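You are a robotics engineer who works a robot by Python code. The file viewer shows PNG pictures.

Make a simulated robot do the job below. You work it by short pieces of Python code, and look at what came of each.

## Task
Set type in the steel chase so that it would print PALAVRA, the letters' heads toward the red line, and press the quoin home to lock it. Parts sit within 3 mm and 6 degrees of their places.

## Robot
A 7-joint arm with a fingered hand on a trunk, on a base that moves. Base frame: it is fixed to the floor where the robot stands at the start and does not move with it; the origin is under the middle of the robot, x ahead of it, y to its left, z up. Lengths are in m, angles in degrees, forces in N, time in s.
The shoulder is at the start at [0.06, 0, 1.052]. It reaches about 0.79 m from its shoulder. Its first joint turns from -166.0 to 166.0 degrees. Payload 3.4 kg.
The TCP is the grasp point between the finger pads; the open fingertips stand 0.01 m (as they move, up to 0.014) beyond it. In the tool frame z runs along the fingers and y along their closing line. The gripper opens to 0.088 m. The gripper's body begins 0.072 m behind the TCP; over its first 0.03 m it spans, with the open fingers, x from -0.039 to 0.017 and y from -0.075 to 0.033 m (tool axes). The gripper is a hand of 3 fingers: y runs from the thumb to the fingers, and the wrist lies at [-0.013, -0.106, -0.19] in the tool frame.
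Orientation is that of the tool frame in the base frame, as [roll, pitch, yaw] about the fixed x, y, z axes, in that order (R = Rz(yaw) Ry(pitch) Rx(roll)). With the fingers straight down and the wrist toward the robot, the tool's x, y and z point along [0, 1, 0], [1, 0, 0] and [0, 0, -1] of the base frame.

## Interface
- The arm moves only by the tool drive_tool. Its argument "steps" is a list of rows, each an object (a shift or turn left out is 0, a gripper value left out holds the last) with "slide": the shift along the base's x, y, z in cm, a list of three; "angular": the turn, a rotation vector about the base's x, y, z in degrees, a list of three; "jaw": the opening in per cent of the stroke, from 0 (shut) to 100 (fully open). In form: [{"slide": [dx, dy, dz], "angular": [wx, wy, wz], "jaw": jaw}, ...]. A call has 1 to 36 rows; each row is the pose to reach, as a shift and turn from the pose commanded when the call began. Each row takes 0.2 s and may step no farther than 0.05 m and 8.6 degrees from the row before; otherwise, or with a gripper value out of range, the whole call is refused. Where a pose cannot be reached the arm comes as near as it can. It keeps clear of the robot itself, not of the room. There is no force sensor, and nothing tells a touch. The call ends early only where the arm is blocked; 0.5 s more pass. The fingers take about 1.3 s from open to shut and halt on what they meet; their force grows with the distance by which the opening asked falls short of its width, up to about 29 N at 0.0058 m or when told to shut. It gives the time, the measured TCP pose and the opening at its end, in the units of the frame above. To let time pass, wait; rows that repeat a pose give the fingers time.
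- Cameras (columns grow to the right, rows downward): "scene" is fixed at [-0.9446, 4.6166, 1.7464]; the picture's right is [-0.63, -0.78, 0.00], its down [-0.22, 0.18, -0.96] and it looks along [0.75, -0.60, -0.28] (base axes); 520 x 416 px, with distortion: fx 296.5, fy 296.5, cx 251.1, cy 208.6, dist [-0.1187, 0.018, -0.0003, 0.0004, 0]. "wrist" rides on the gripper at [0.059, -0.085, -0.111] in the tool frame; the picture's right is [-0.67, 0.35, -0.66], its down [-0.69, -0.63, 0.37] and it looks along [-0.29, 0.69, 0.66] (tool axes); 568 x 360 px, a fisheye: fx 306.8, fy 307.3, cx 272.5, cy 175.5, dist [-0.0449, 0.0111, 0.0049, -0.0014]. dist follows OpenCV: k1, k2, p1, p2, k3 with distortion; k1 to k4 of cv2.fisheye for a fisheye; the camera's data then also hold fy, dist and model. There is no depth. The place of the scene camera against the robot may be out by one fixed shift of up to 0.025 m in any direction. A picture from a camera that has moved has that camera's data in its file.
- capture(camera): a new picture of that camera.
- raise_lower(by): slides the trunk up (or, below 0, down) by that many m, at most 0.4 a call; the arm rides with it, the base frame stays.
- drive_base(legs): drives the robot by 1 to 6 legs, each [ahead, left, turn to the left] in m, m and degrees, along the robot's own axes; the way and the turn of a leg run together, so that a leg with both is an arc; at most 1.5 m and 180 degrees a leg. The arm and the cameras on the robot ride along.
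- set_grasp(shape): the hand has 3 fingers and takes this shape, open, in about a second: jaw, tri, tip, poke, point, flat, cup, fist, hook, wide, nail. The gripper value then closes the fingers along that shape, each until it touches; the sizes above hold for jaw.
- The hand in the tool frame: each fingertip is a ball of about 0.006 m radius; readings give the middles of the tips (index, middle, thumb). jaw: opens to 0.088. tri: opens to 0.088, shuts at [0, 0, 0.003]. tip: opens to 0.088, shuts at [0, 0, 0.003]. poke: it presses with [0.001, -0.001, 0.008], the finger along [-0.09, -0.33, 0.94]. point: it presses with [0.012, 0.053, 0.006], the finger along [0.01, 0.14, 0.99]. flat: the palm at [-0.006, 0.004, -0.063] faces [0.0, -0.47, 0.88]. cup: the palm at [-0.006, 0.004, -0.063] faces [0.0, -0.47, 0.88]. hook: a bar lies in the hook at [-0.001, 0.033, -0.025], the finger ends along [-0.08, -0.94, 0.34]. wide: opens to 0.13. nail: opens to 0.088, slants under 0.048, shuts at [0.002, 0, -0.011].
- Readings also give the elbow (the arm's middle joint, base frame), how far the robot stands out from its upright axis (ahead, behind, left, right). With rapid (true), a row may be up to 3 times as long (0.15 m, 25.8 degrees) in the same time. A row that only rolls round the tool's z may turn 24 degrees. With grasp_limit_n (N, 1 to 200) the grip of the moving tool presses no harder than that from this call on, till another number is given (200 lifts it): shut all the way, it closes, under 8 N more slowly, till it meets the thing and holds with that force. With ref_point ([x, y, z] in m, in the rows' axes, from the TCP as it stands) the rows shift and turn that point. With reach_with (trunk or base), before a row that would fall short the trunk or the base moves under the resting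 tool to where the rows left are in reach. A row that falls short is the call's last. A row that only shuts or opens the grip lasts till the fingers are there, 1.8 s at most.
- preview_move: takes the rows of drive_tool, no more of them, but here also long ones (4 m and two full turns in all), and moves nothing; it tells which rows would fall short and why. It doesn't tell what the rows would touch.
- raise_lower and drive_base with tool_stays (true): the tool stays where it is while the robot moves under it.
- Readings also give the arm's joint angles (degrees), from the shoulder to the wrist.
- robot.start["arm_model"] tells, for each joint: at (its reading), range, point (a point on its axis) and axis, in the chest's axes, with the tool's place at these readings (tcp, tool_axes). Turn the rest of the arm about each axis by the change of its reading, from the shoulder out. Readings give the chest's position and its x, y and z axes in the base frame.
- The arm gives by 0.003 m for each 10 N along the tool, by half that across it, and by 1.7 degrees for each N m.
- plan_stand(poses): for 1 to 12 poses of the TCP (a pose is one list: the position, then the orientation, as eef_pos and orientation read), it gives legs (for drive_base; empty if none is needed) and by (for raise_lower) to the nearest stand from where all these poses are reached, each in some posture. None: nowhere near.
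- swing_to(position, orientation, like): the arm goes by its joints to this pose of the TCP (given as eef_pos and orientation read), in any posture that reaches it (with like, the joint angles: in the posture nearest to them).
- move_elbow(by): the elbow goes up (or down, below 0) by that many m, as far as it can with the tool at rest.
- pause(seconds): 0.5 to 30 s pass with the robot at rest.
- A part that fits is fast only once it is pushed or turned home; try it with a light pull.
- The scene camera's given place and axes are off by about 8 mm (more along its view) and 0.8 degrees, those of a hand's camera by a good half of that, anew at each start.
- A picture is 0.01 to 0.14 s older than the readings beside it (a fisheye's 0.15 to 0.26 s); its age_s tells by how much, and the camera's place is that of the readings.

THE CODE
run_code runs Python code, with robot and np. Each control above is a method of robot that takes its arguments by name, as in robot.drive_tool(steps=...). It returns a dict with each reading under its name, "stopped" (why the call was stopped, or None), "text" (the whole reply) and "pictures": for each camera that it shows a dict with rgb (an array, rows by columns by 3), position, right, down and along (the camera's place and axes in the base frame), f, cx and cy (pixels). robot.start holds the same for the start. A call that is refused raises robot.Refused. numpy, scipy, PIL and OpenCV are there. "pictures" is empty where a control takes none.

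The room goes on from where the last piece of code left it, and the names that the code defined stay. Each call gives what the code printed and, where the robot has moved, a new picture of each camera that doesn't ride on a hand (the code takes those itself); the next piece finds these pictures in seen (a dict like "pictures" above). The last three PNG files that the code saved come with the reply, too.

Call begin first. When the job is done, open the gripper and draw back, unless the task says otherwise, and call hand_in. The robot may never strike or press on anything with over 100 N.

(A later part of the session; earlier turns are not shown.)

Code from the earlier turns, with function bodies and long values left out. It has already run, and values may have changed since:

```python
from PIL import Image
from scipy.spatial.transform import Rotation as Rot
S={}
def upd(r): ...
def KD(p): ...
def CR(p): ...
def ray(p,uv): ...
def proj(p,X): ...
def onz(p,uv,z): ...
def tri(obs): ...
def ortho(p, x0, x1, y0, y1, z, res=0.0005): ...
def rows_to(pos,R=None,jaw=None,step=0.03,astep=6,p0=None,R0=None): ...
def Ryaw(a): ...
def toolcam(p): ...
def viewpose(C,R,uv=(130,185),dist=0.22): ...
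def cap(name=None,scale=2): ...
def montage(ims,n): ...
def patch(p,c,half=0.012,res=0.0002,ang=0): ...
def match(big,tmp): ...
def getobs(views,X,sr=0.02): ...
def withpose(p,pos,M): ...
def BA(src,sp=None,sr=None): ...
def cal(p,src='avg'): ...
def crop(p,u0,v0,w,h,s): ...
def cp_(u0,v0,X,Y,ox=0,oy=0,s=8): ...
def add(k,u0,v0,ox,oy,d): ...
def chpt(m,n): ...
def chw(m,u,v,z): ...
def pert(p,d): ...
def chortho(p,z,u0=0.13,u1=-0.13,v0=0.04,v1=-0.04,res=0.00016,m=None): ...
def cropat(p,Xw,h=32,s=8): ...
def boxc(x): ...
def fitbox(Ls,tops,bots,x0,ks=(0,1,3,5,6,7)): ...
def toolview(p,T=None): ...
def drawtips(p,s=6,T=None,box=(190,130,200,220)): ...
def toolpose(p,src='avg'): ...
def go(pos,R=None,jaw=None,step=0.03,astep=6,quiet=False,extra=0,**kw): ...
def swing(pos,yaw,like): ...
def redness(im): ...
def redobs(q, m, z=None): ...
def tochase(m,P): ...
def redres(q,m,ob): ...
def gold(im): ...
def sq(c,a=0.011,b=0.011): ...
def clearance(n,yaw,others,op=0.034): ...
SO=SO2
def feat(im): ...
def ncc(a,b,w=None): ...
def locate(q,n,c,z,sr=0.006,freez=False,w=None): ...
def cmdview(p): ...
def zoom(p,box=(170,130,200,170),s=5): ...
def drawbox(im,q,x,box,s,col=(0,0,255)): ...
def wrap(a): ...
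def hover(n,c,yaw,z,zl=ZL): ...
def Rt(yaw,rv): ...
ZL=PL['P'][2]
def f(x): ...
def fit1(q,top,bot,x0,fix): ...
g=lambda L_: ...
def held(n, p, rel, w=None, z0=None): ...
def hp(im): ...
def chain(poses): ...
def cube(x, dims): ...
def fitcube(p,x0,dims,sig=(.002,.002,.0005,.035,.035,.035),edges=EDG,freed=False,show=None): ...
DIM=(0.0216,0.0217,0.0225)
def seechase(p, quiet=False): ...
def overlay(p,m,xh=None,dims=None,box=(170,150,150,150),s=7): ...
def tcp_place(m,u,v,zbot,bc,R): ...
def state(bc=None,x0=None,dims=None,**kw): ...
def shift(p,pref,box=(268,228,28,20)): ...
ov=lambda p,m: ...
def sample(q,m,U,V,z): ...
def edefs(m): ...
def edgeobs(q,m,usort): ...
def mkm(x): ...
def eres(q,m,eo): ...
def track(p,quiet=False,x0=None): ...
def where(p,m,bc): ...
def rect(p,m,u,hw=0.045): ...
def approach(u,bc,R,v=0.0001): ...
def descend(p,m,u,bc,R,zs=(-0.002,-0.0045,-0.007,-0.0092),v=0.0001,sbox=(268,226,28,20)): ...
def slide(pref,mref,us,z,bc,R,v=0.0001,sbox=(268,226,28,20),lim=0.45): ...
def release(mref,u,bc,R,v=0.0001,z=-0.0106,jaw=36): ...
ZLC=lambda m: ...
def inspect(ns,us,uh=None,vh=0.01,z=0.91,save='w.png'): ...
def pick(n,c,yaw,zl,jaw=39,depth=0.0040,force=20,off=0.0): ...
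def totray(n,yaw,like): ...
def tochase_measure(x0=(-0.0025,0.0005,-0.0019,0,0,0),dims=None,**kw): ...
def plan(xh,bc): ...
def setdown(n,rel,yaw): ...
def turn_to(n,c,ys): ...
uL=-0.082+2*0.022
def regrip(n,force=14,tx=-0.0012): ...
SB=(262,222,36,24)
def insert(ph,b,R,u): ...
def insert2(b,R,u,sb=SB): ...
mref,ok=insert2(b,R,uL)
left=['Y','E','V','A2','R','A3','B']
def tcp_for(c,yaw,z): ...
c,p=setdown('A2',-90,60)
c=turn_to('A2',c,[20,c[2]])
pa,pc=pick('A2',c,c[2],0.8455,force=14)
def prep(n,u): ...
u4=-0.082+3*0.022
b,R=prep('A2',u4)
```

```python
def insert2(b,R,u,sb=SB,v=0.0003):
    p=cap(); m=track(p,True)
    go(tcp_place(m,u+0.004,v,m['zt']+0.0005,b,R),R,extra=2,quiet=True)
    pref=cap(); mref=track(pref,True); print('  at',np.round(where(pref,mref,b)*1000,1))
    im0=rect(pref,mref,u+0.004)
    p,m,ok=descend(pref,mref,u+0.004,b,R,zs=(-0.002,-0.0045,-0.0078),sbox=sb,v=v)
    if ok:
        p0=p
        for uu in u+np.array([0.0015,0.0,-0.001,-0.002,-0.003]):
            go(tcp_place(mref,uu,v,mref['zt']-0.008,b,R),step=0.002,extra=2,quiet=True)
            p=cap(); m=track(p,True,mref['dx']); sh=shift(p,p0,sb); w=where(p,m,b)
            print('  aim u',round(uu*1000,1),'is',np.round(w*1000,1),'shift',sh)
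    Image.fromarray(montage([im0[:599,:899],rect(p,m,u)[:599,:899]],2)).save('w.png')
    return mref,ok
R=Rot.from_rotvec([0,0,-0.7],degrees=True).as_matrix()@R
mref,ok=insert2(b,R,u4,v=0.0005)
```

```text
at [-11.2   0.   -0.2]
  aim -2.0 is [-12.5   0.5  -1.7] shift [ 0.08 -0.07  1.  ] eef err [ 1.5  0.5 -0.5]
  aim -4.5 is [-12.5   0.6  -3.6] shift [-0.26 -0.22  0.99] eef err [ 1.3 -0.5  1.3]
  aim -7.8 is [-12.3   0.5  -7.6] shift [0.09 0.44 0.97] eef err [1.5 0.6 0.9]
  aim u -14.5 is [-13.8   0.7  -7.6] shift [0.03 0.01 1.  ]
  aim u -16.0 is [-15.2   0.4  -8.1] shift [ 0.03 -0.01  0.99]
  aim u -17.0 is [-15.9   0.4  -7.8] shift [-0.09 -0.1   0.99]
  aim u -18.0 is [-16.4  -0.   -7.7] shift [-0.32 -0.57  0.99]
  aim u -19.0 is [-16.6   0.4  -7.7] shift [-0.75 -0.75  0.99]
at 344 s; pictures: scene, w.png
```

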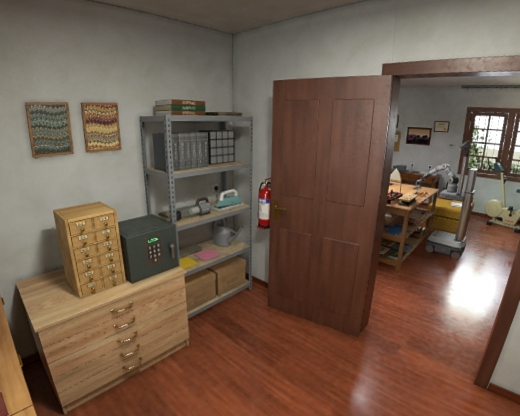

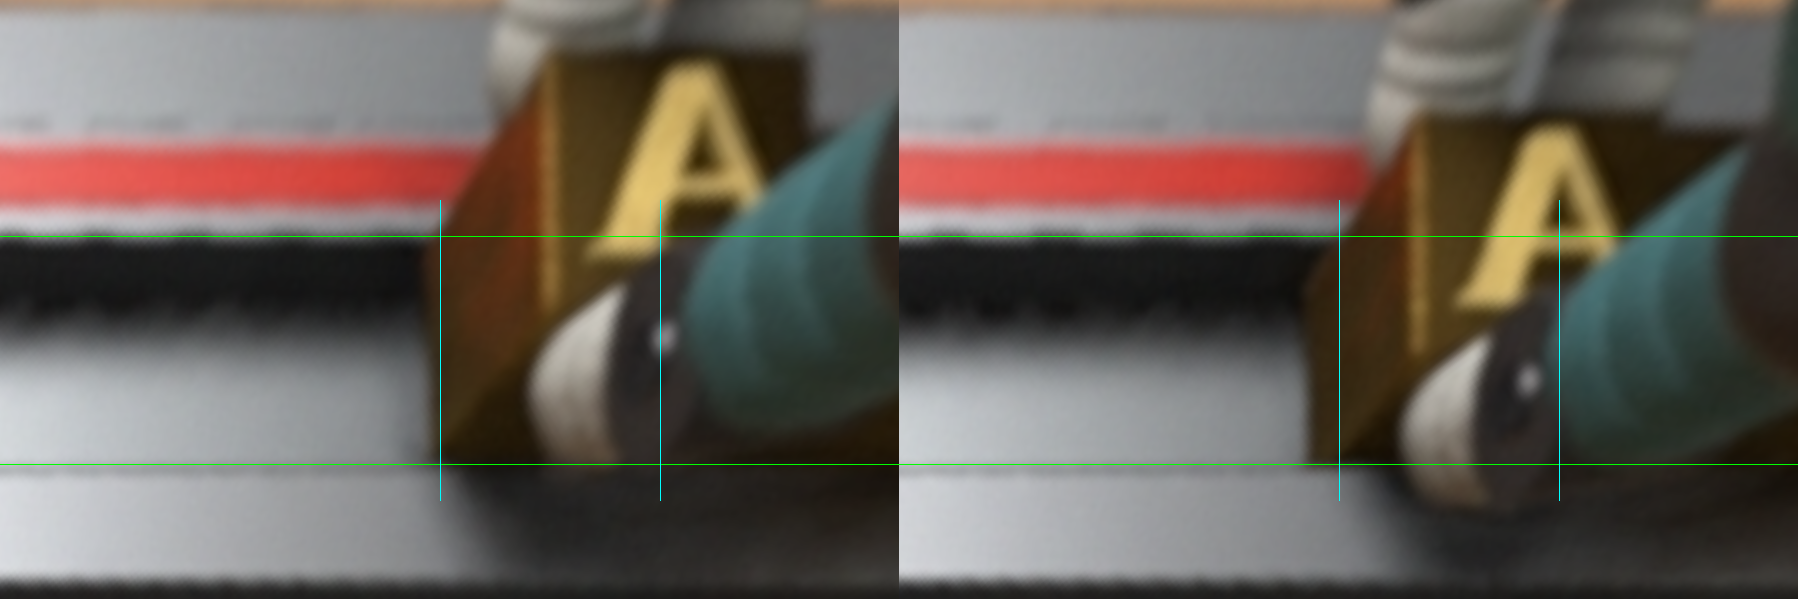

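```python
pr0,pr1=release(mref,u4-0.002,b,R,z=-0.0103,v=0.0005)
p,m,out=inspect(['P','A1','L','A2'],[-0.082,-0.060,-0.038,-0.016],save='b.png')
totray('V',23.5,[10,15,30,120,-30,20,20])
pa,pc=pick('V',SO['V'],23.5,ZL,jaw=37,force=14)
Image.fromarray(montage([zoom(q_,(190,150,140,140),5) for q_ in (pa,pc)],2)).save('a.png')
```

```text
release at [-16.7   0.3  -9.2]
   P u,v [-81.39   0.79] turn -0.9 ncc 0.987
   A1 u,v [-59.47   0.7 ] turn 0.6 ncc 0.98
   L u,v [-36.97   0.75] turn 1.0 ncc 0.979
   A2 u,v [-14.99   0.79] turn -1.0 ncc 0.958
swung [0.5666, 0.2619, 0.9697] [179.9, 0.0, 113.5] [-2.9, -1.7, 28.1, 127.1, -22.8, 19.6, 33.0] None
  hover d [-0.8 -0.2 -0.5] 0.913
at [0.5676, 0.2601, 0.8484] err [ 0.8 -1.   0.8] [0. 0. 0.] grip 0.033 q [-15, 19, 16, 132, -117, 14, 126]
  low d [-2.3  0.4 -0.3] 0.924
  held V tool mm [ 0. -2. -4.] rel -0.3 ncc 0.924
at [0.5678, 0.2627, 0.8948] err [1.  1.6 0.2] [0. 0. 0.] grip 0.0168 q [-18, 10, 14, 131, -74, 10, 83]
   [[0.0062, 0.0132, 0.003], [-0.0094, 0.0133, 0.0043], [-0.0002, -0.0156, 0.0019]]
at 367 s; pictures: scene, b.png, a.png
```

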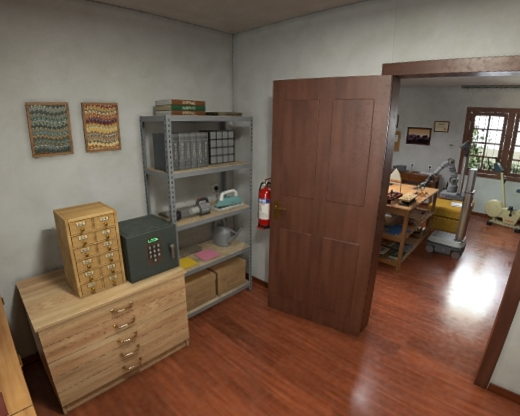

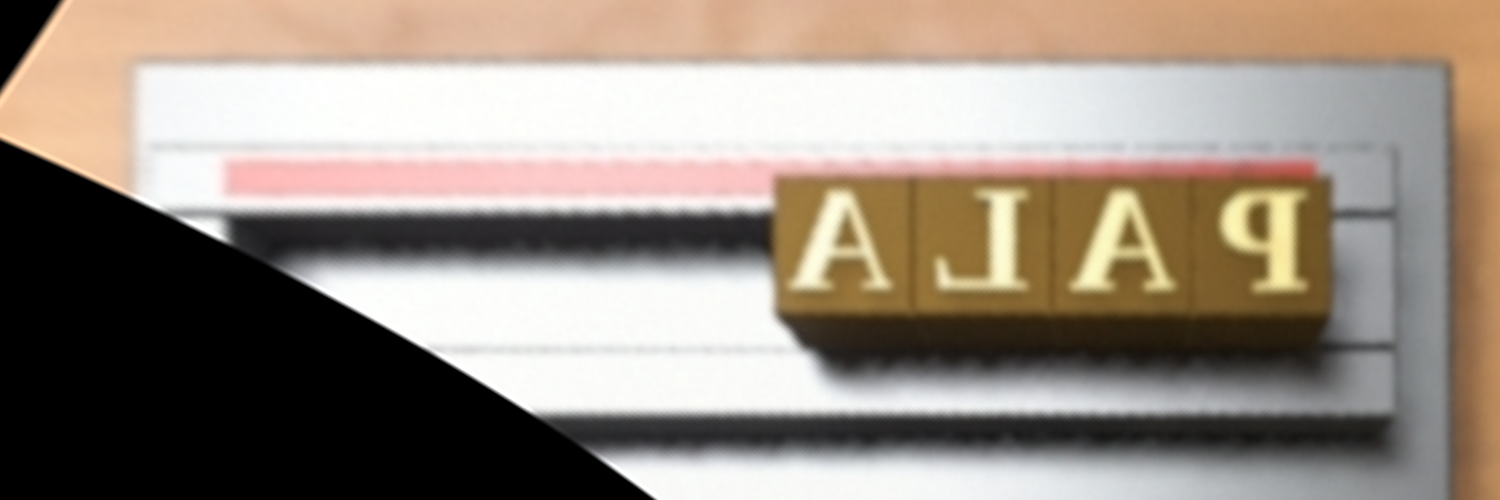

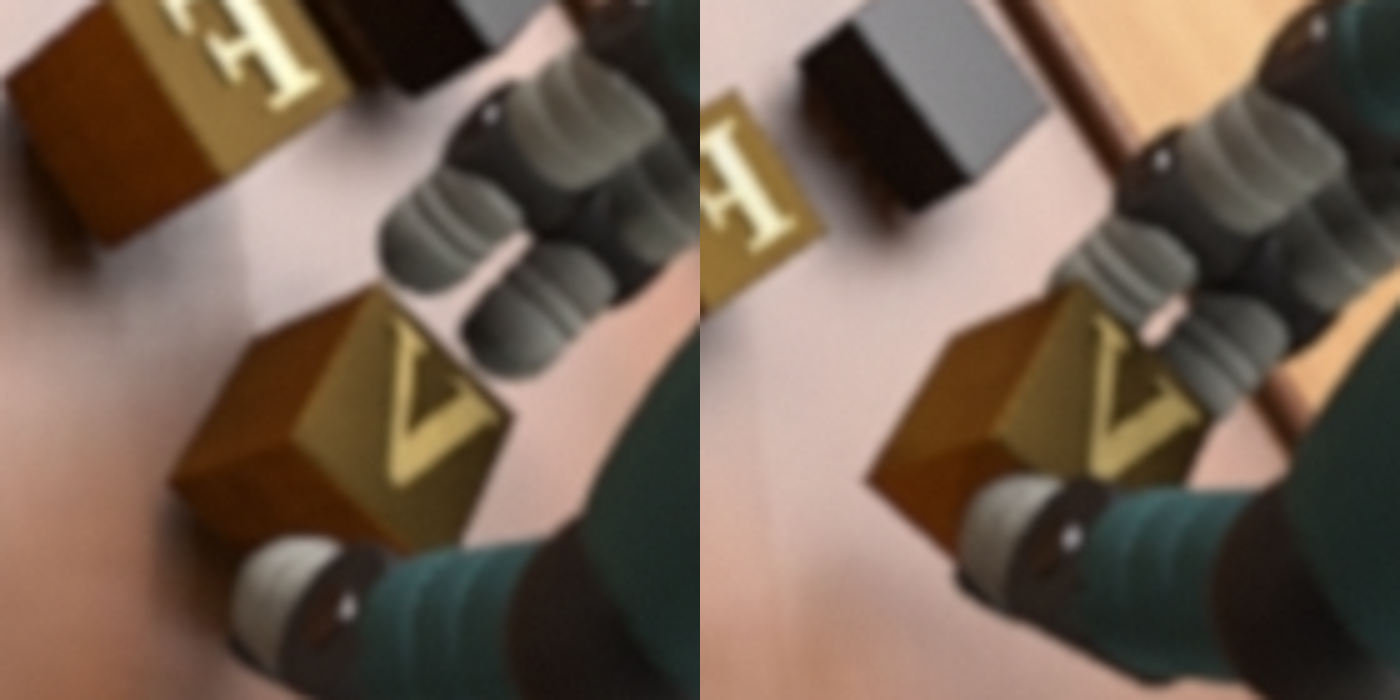

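```python
def fit_held(p,dims=None,z0=-0.0017,**kw):
    f=np.array(p['rd']['fingertips']); y=((f[0,1]+f[1,1])/2+f[2,1])/2+0.001
    print('  y from tips',round(y*1000,1))
    return fitcube(p,(-0.002,y,z0,0.01,0.02,0),dims or DIM,sig=(.002,.0004,.0008,.035,.035,.035),**kw)
def prep(n,u):
    ph,xh,bc,vis=tochase_measure(); xh,bc,vis=fit_held(ph)
    if abs(np.degrees(xh[3])-0.9)>2.5 or abs(np.degrees(xh[4])-1.5)>2.5 or abs(np.degrees(xh[5]))>2.5 or xh[2]>-0.0004:
        print('  REGRIP'); pa,ph,xh,bc,vis=regrip(n); xh,bc,vis=fit_held(ph)
    b,R=plan(xh,bc); R=Rot.from_rotvec([0,0,-0.5],degrees=True).as_matrix()@R
    pref,mref=approach(u+0.004,b,R,v=0.0003); print('  shift since measured',shift(pref,ph,SB),S['r']['fingertips'])
    Image.fromarray(vis).save('a.png'); Image.fromarray(rect(pref,mref,u+0.004)).save('w.png')
    return b,R
u5=-0.082+4*0.022+0.0005
b,R=prep('V',u5)
```

```text
at [0.6593, -0.1481, 0.8768] err [0.8 1.9 0.3] [ 0.1  0.  -0. ] grip 0.0167 q [85, 39, 55, 112, -22, 15, -26]
  cube top [-0.8 -0.1 -1.4] rot [1.2 1.3 3.1] bottom [-0.3 -0.6 21.1] n 82 rms 0.4 
  y from tips -0.1
  cube top [-1.   0.  -1.1] rot [1.  1.5 3.1] bottom [-0.4 -0.3 21.4] n 81 rms 0.37 
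  REGRIP
  held V tool mm [-0.3 -1.7 -4. ] rel -1.9 ncc 0.959
  held V tool mm [-0.7 -1.  -3.8] rel -0.6 ncc 0.963
[[0.0052, 0.0126, 0.002], [-0.0096, 0.0125, 0.0035], [0.0003, -0.0158, 0.0023]] 0.0163
at [0.6571, -0.1486, 0.8782] err [0.4 0.7 1.5] [0.1 0.  0.2] grip 0.0159 q [84, 37, 54, 114, -21, 14, -25]
[[0.0058, 0.0132, 0.0037], [-0.0096, 0.0125, 0.0035], [0.0003, -0.0158, 0.0023]]
  cube top [-1.9 -0.8 -1.4] rot [1.  0.9 2.1] bottom [-1.5 -1.2 21.1] n 84 rms 0.38 
  y from tips -0.5
  cube top [-2.1 -0.4 -0.8] rot [1.2 1.1 2. ] bottom [-1.7 -0.9 21.7] n 82 rms 0.34 
  at [11.3  0.9  6.2] [-0.8  -0.6  -0.23 -1.23]
at [0.77, -0.1083, 0.8659] err [-0.1  2.   0.2] [-0.   0.1 -0.1] grip 0.016 q [55, 49, 40, 88, -24, 20, -16]
  at [11.3  0.6  0.6] [-1.64 -0.94 -0.22 -0.83]
  shift since measured [-0.08  0.    0.98] [[0.0058, 0.0132, 0.0037], [-0.009, 0.0137, 0.0023], [0.0007, -0.0155, 0.0029]]
at 389 s; pictures: scene, a.png, w.png
```

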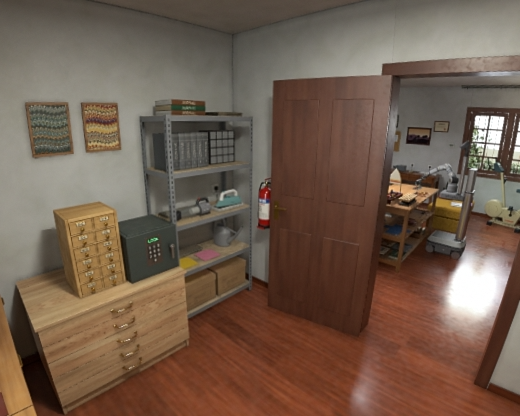

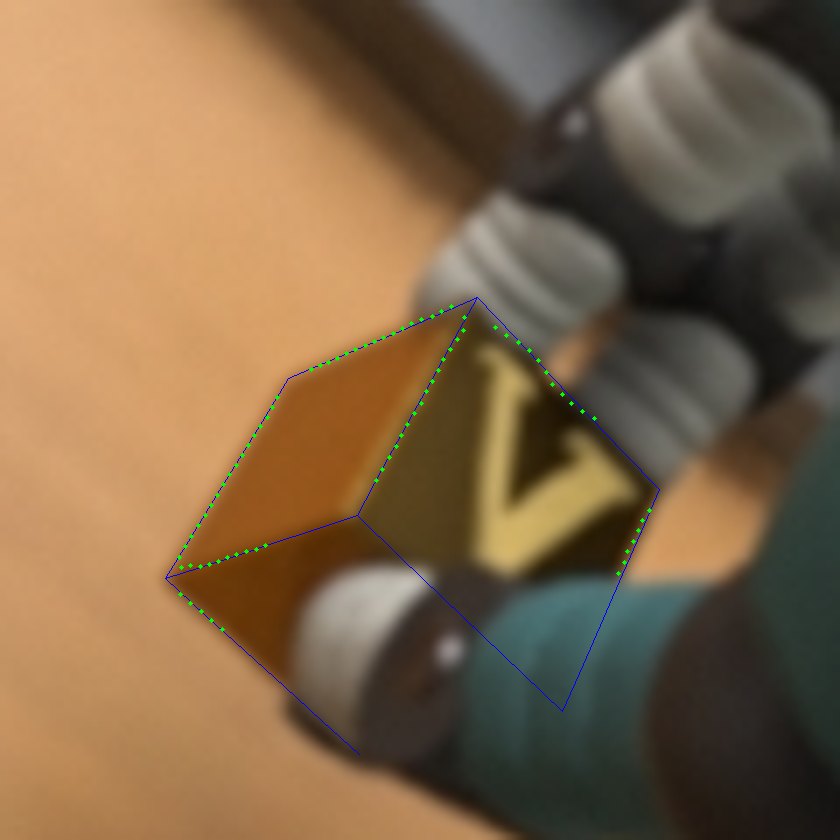

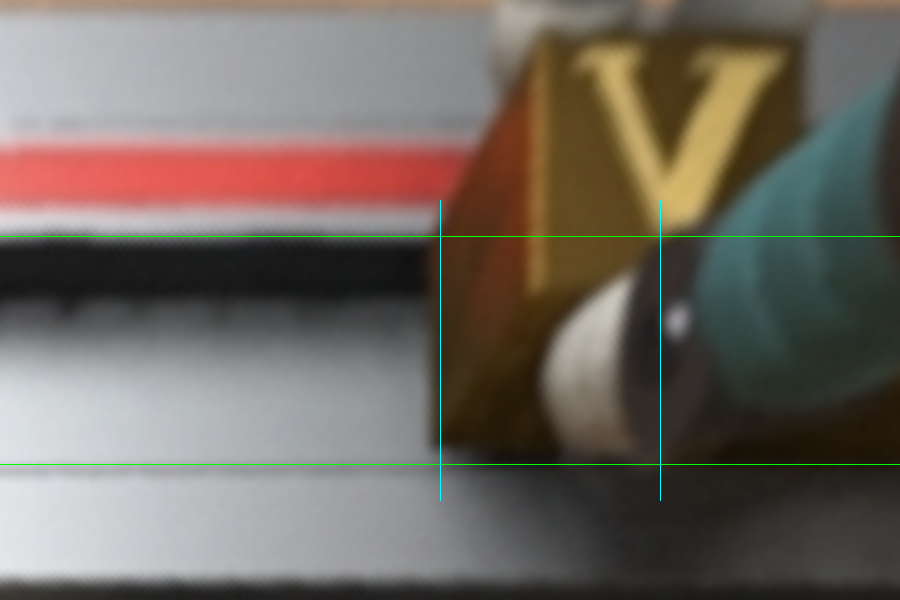

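```python
R=Rot.from_rotvec([0,0,0.6],degrees=True).as_matrix()@R
mref,ok=insert2(b,R,u5,v=0.0002)
```

```text
at [10.7  0.1  0.1]
  aim -2.0 is [ 9.8 -0.1 -0.4] shift [0.28 0.   1.  ] eef err [0.6 1.5 2.7]
  MEETS SOMETHING
at 391 s; pictures: scene, w.png
```

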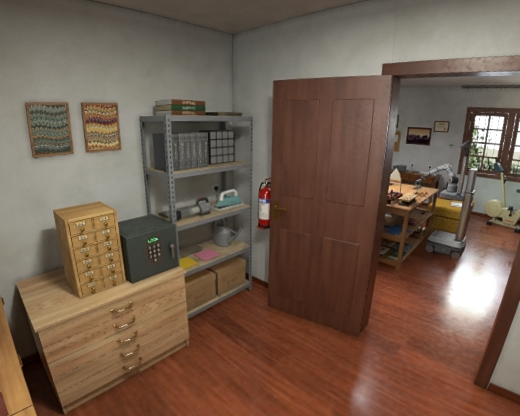

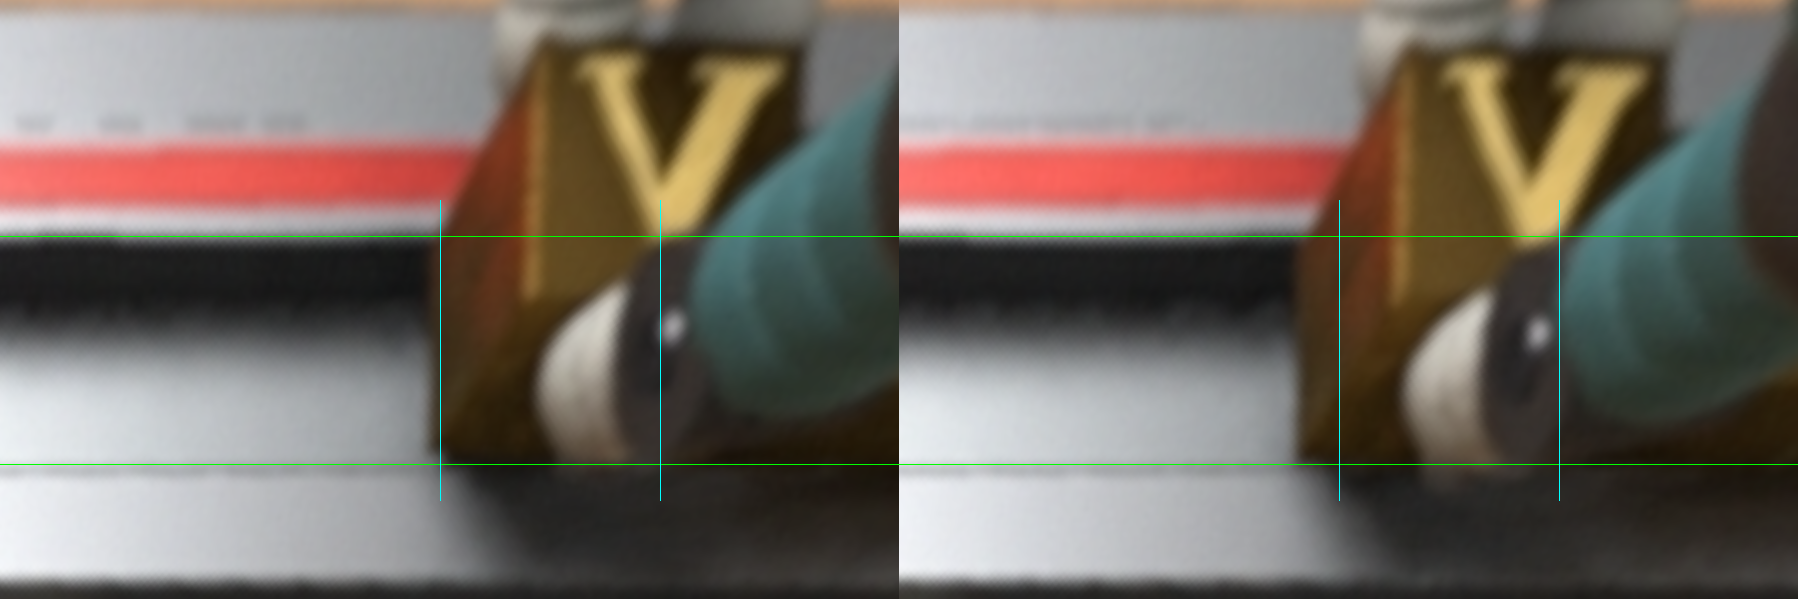

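```python
go(S['cp']+[0,0,0.004],extra=1,quiet=True)
R=Rot.from_rotvec([0,0,0.4],degrees=True).as_matrix()@R
go(tcp_place(mref,u5+0.004,0.0008,mref['zt']+0.004,b,R),R,extra=1,quiet=True)
go(tcp_place(mref,u5+0.004,0.0008,mref['zt']+0.0015,b,R),R,extra=2,quiet=True)
mref,ok=insert2(b,R,u5,v=0.0007)
```

```text
at [9.9 0.8 0.5]
  aim -2.0 is [10.4  0.7 -1.4] shift [ 0.24 -0.16  1.  ] eef err [0.7 0.3 0.9]
  aim -4.5 is [10.6  0.8 -4.5] shift [ 0.12 -0.39  0.97] eef err [1.3 0.6 0.5]
  aim -7.8 is [10.   0.5 -7.3] shift [ 0.15 -0.6   0.93] eef err [1.8 0.2 0.7]
  aim u 8.0 is [ 8.6  0.1 -8.4] shift [-0.08 -0.02  0.99]
  aim u 6.5 is [ 6.7  0.6 -8. ] shift [-0.14  0.19  0.98]
  aim u 5.5 is [ 5.9  0.3 -8.3] shift [-0.05 -0.04  0.98]
  aim u 4.5 is [ 5.3  0.5 -8.3] shift [-0.34 -0.12  0.98]
  aim u 3.5 is [ 4.8  0.6 -8.2] shift [-0.99 -0.51  0.98]
at 400 s; pictures: scene, w.png
```

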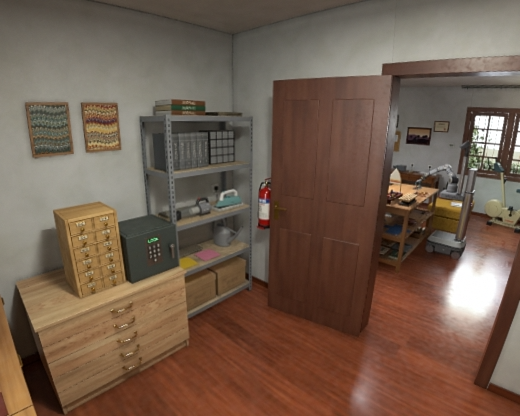

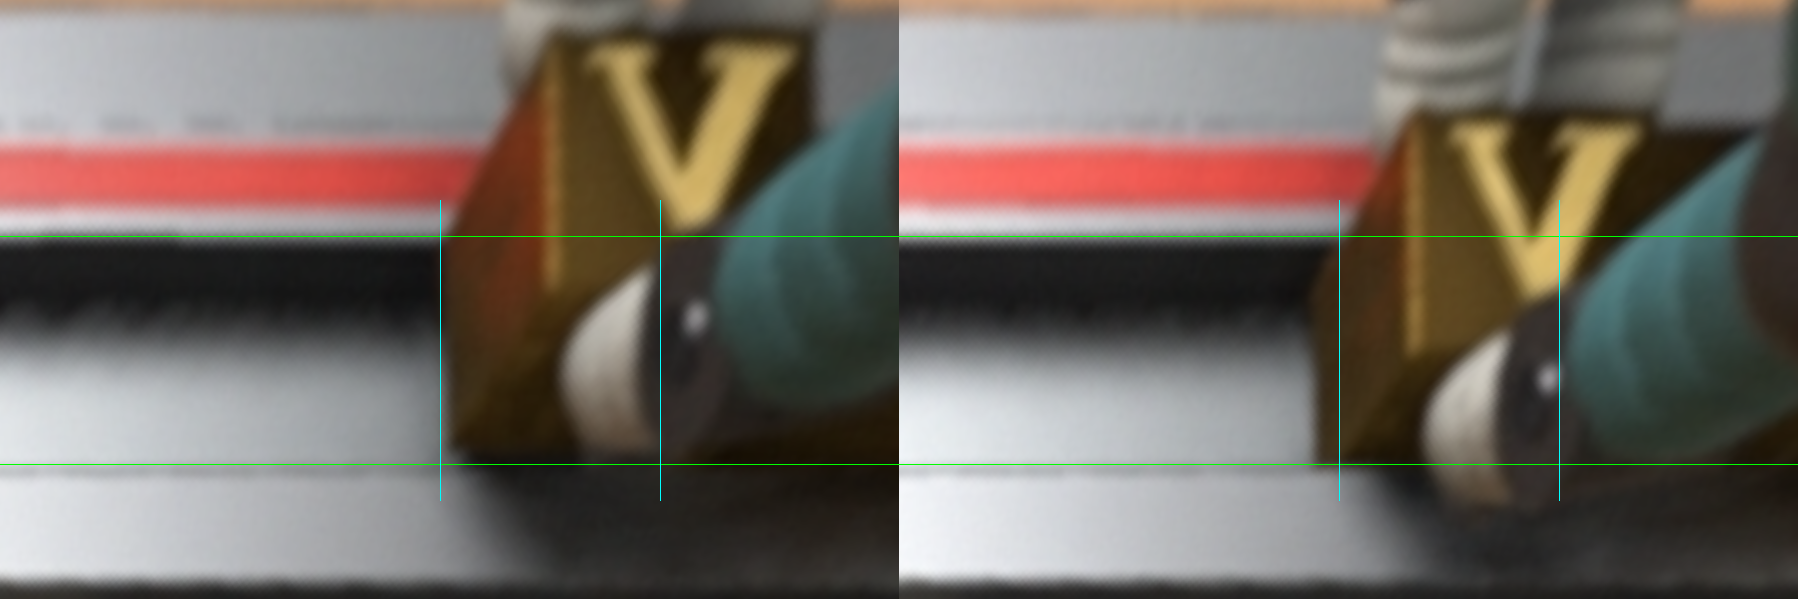

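```python
pr0,pr1=release(mref,u5-0.002,b,R,z=-0.0106,v=0.0006)
ROW=['P','A1','L','A2','V','R','A3']; US=[-0.0815+0.022*k for k in range(7)]
p,m,out=inspect(ROW[:5],US[:5],uh=-0.105,z=0.925,save='b.png')
totray('R',13.9,[10,15,30,120,-30,20,20])
pa,pc=pick('R',SO['R'],13.9,ZL,jaw=37,force=14,depth=0.0045)
Image.fromarray(montage([zoom(q_,(190,150,140,140),5) for q_ in (pa,pc)],2)).save('a.png')
```

```text
release at [ 4.6  0.5 -9.9]
   P u,v [-81.41   0.64] turn -1.3 ncc 0.993
   A1 u,v [-59.52   0.54] turn 0.8 ncc 0.987
   L u,v [-36.97   0.56] turn 1.0 ncc 0.982
   A2 u,v [-15.05   0.62] turn -0.9 ncc 0.968
   V u,v [7.3 0.7] turn 0.7 ncc 0.991
swung [0.5799, 0.1847, 0.971] [-179.9, 0.2, 103.8] [-6.0, -7.6, 13.7, 133.0, -18.1, 19.0, 27.8] None
  hover d [-1.  -0.9 -0. ] 0.943
at [0.5794, 0.1832, 0.8476] err [-1.  -0.1  0.5] [-0.2  0.1 -0.1] grip 0.0318 q [1, 15, 22, 138, -126, 15, 133]
  low d [ 0.2 -0.5  0.2] 0.95
  held R tool mm [-1.7  0.  -4.5] rel 0.3 ncc 0.95
at [0.58, 0.1843, 0.8925] err [-0.4  1.  -1.6] [-0.2  0.1 -0.1] grip 0.0165 q [-5, 5, 15, 138, -80, 9, 89]
   [[0.0053, 0.0127, 0.0043], [-0.0098, 0.0144, 0.0029], [0.0001, -0.0163, 0.0021]]
at 421 s; pictures: scene, b.png, a.png
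```

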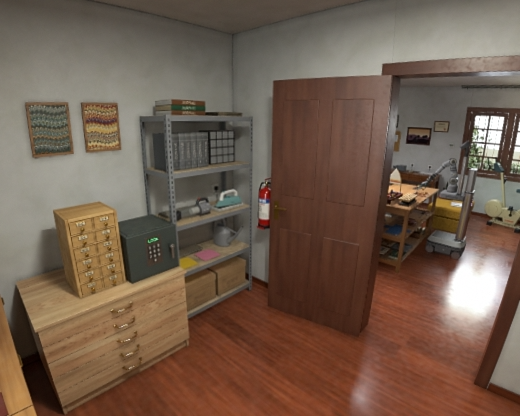

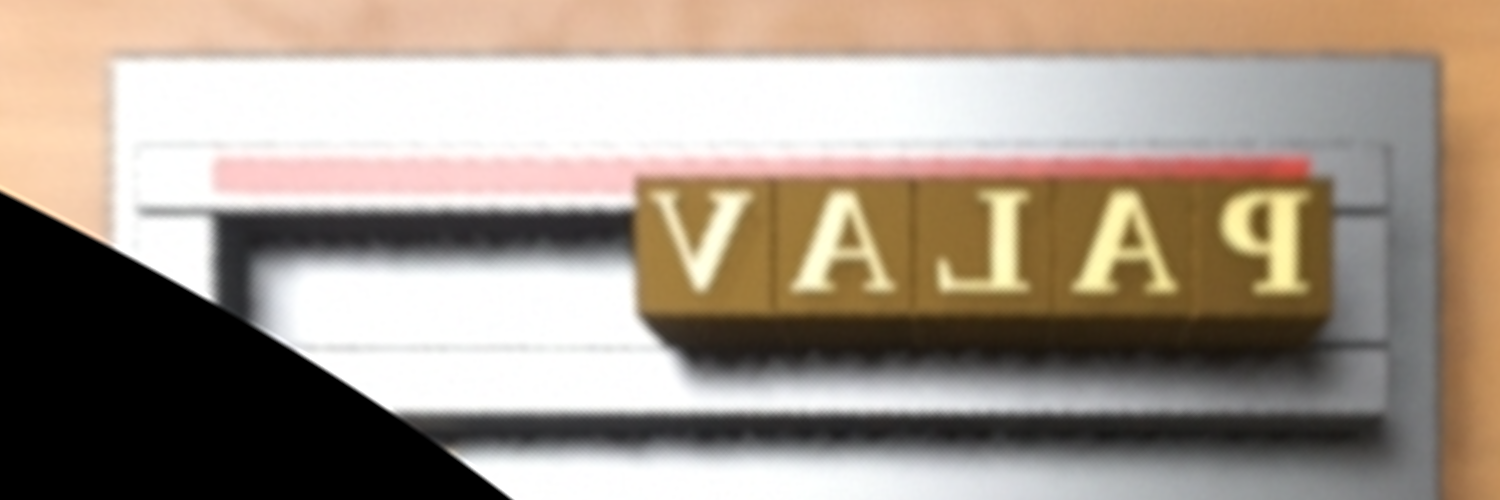

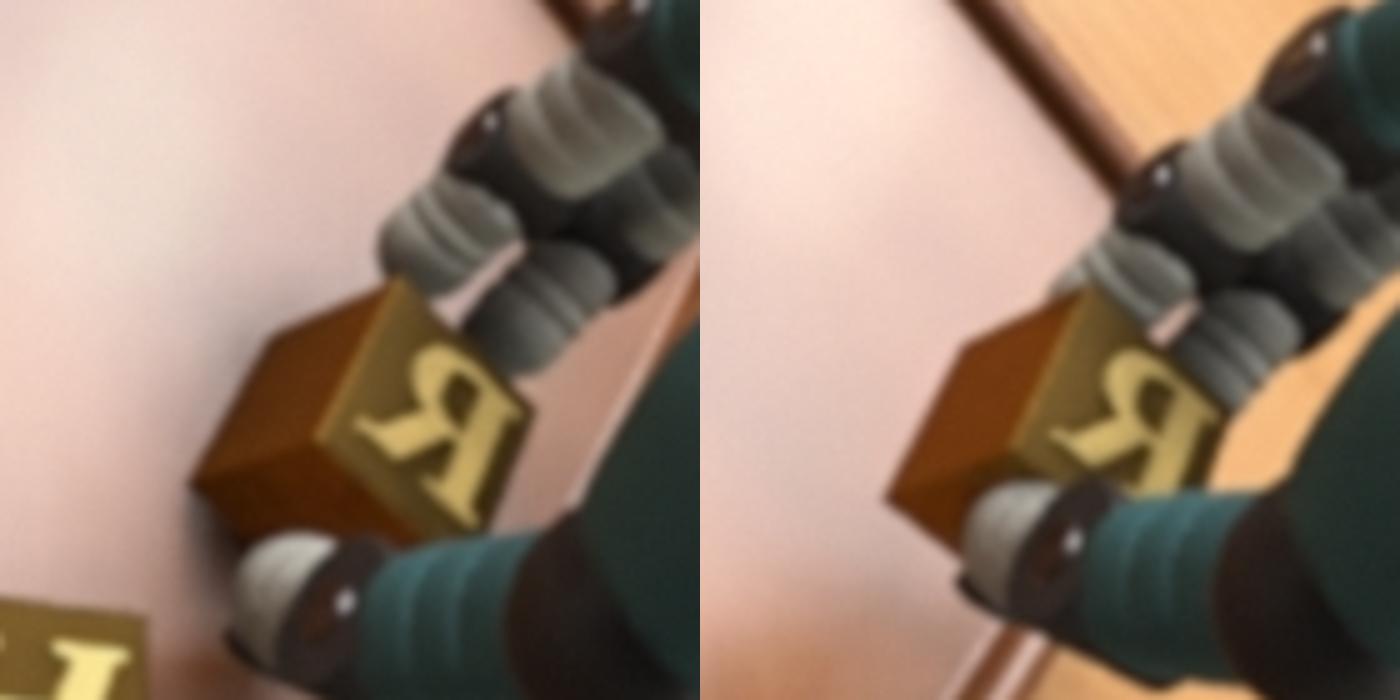

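```python
u6=0.0286
b,R=prep('R',u6)
```

```text
at [0.6587, -0.1515, 0.876] err [ 0.2 -1.5 -0.5] [-0.1 -0.1 -0.2] grip 0.0165 q [79, 35, 48, 112, 0, 14, -45]
  cube top [-2.6  0.3 -1.9] rot [ 1.5  0.  -1.8] bottom [-2.6 -0.3 20.6] n 79 rms 0.33 
  y from tips -0.4
  cube top [-2.5 -0.1 -2.3] rot [ 1.2  0.1 -1.8] bottom [-2.4 -0.5 20.2] n 79 rms 0.33 
  at [32.2  0.7  6.3] [ 0.43 -0.79 -0.77 -1.31]
at [0.7672, -0.0874, 0.8645] err [-0.  -0.9  0.4] [-0.3 -0.2  0. ] grip 0.0159 q [44, 42, 26, 92, -4, 15, -25]
  at [32.1  0.2  0.4] [ 0.89 -0.55 -0.56 -0.72]
  shift since measured [-0.47 -0.88  0.98] [[0.0053, 0.0127, 0.0043], [-0.0088, 0.0148, 0.0033], [0.0005, -0.016, 0.002]]
at 433 s; pictures: scene, a.png, w.png
```

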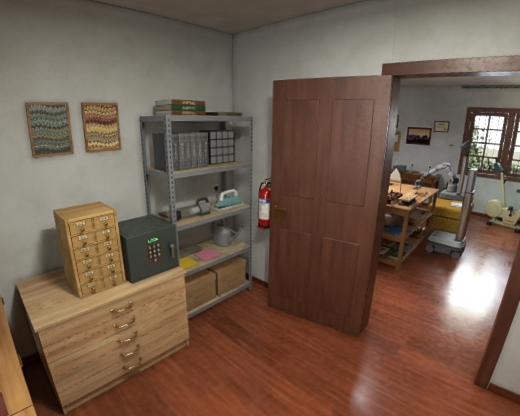

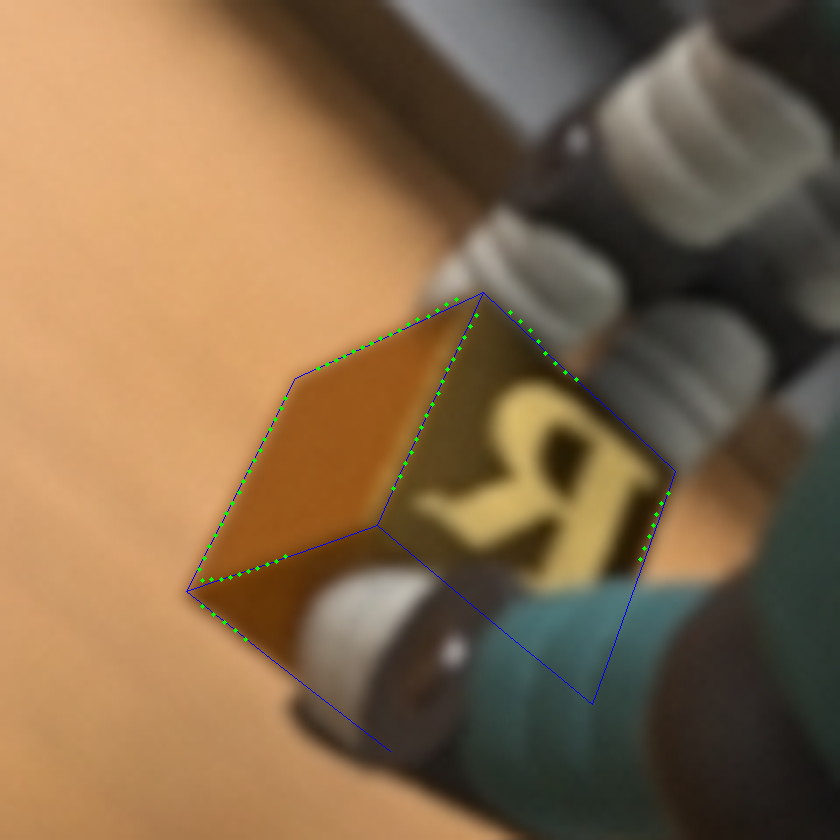

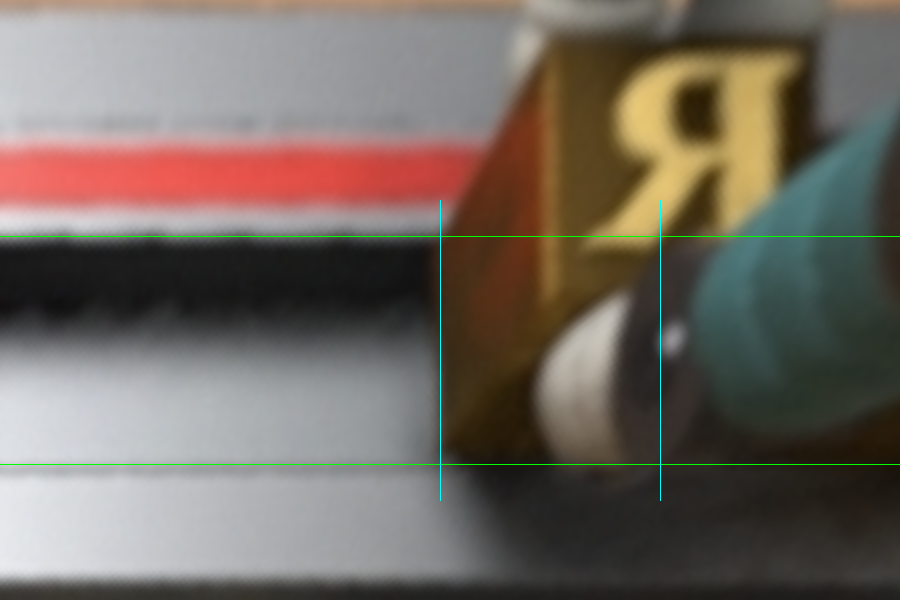

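```python
mref,ok=insert2(b,R,u6,v=0.0005)
```

```text
at [32.9  0.7  0. ]
  aim -2.0 is [32.4  0.5 -1.9] shift [ 0.23 -0.28  0.98] eef err [0.5 0.7 1. ]
  aim -4.5 is [32.4  0.4 -3.7] shift [0.39 0.55 0.95] eef err [-0.4 -0.4 -0.1]
  aim -7.8 is [33.2  0.3 -7.1] shift [0.43 0.65 0.95] eef err [-0.   0.8  1. ]
  aim u 30.1 is [31.4  0.1 -7.9] shift [-0.12 -0.62  0.99]
  aim u 28.6 is [29.9  0.6 -8.2] shift [-0.02 -0.75  0.99]
  aim u 27.6 is [28.8  0.6 -8.4] shift [-0.06 -0.7   0.98]
  aim u 26.6 is [27.1  0.6 -8.7] shift [-0.05 -0.75  0.97]
  aim u 25.6 is [26.5  0.1 -8.4] shift [-0.02 -0.74  0.97]
at 440 s; pictures: scene, w.png
```

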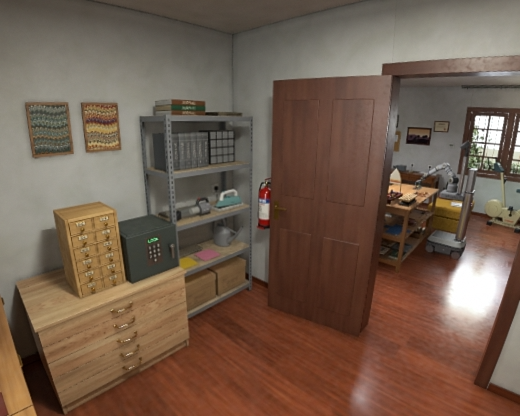

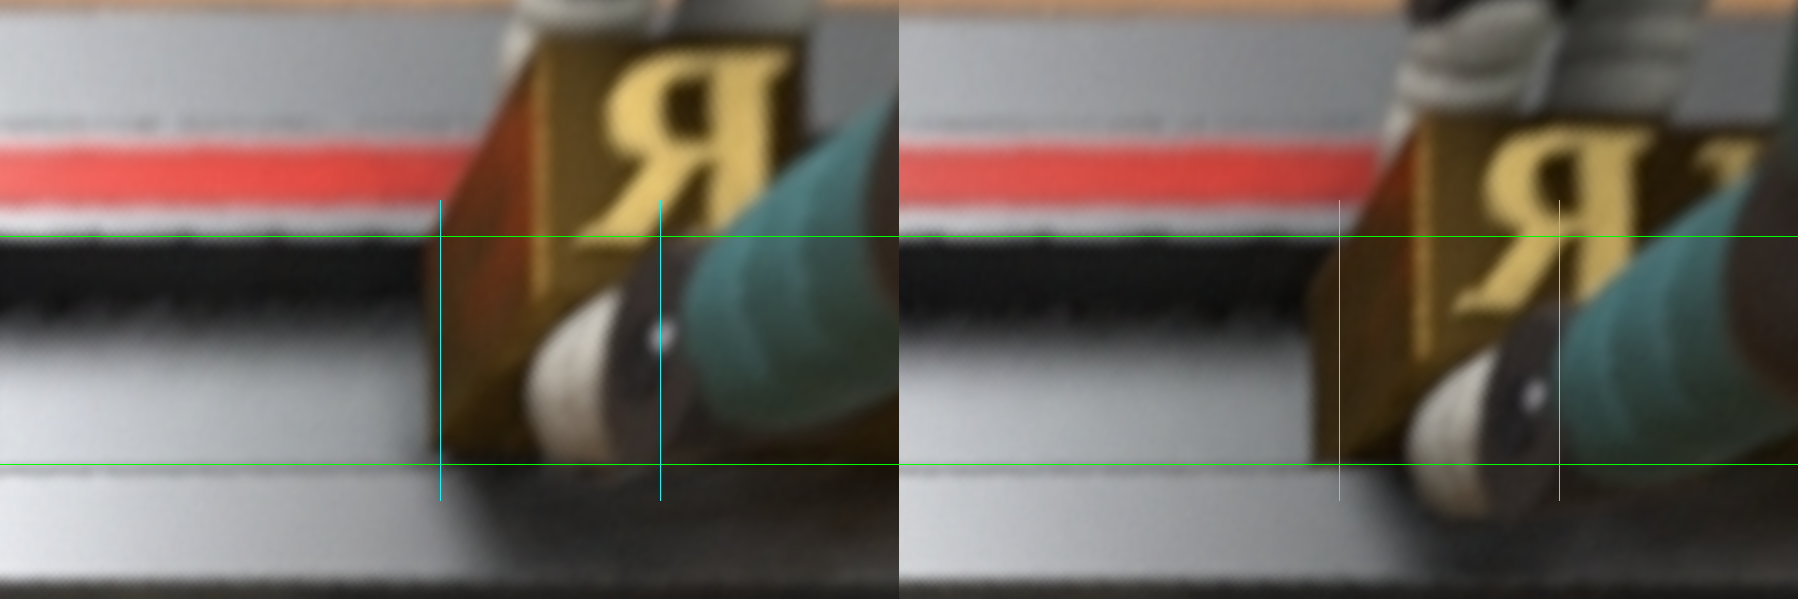

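```python
def push(mref,us,b,R,v=0.0005,z=-0.008,sb=SB):
    p0=cap()
    for uu in us:
        go(tcp_place(mref,uu,v,mref['zt']+z,b,R),step=0.002,extra=2,quiet=True)
        p=cap(); m=track(p,True,mref['dx']); sh=shift(p,p0,sb); w=where(p,m,b)
        print('  aim u',round(uu*1000,1),'is',np.round(w*1000,1),'shift',sh)
        if np.abs(sh[:2]).max()>1.0: break
    return uu
uu=push(mref,[0.0246,0.0236,0.0226],b,R)
```

```text
aim u 24.6 is [26.3  0.3 -8.5] shift [-0.28 -0.08  0.99]
  aim u 23.6 is [26.1  0.3 -8.4] shift [-0.57 -0.15  0.99]
  aim u 22.6 is [25.9  0.3 -8.3] shift [-0.82 -0.35  0.99]
at 442 s; pictures: scene
```

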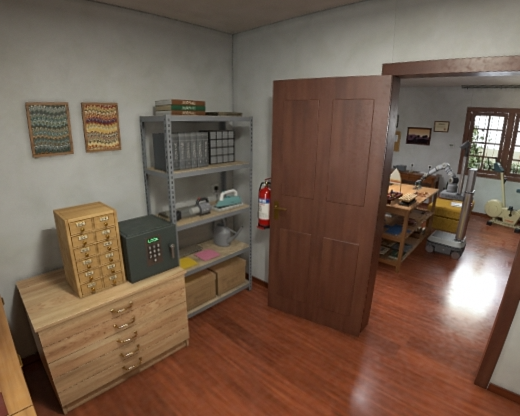

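```python
go(tcp_place(mref,0.025,0.0005,mref['zt']-0.008,b,R),extra=1,quiet=True)
pr0,pr1=release(mref,0.025,b,R,z=-0.0102,v=0.0005)
p,m,out=inspect(ROW[:6],US[:6],uh=-0.09,z=0.93,save='b.png')
totray('A3',-43.5,[-35,5,0,120,-45,55,100])
pa,pc=pick('A3',SO['A3'],-43.5,ZL,jaw=39,force=14,depth=0.0045)
Image.fromarray(montage([zoom(q_,(190,150,140,140),5) for q_ in (pa,pc)],2)).save('a.png')
```

```text
release at [26.3  0.4 -9.8]
   P u,v [-81.73   0.64] turn -0.8 ncc 0.993
   A1 u,v [-59.88   0.55] turn 0.8 ncc 0.991
   L u,v [-37.37   0.56] turn 1.4 ncc 0.988
   A2 u,v [-15.46   0.65] turn -1.0 ncc 0.972
   V u,v [6.9  0.71] turn 0.7 ncc 0.993
   R u,v [29.29  0.67] turn 0.3 ncc 0.985
swung [0.5276, 0.1929, 0.9695] [-180.0, -0.2, 46.4] [-27.4, 0.1, 14.6, 125.1, -42.3, 63.4, 114.3] None
  hover d [-1.   1.1 -0.1] 0.994
at [0.5278, 0.1943, 0.847] err [ 0.5  2.  -0.1] [ 0.1 -0.1 -0.1] grip 0.0336 q [-30, 20, 12, 130, -59, 50, 139]
  low d [ 0.5 -1.2  0.2] 0.992
  held A3 tool mm [-1.7  1.1 -4.5] rel -89.8 ncc 0.992
at [0.5274, 0.1929, 0.8936] err [ 0.1  0.6 -0.5] [ 0.1 -0.1 -0.1] grip 0.0169 q [-29, 11, 14, 129, -51, 55, 129]
   [[0.0057, 0.0129, 0.0024], [-0.0085, 0.0148, 0.0034], [0.0, -0.0153, 0.0021]]
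at 464 s; pictures: scene, b.png, a.png
```

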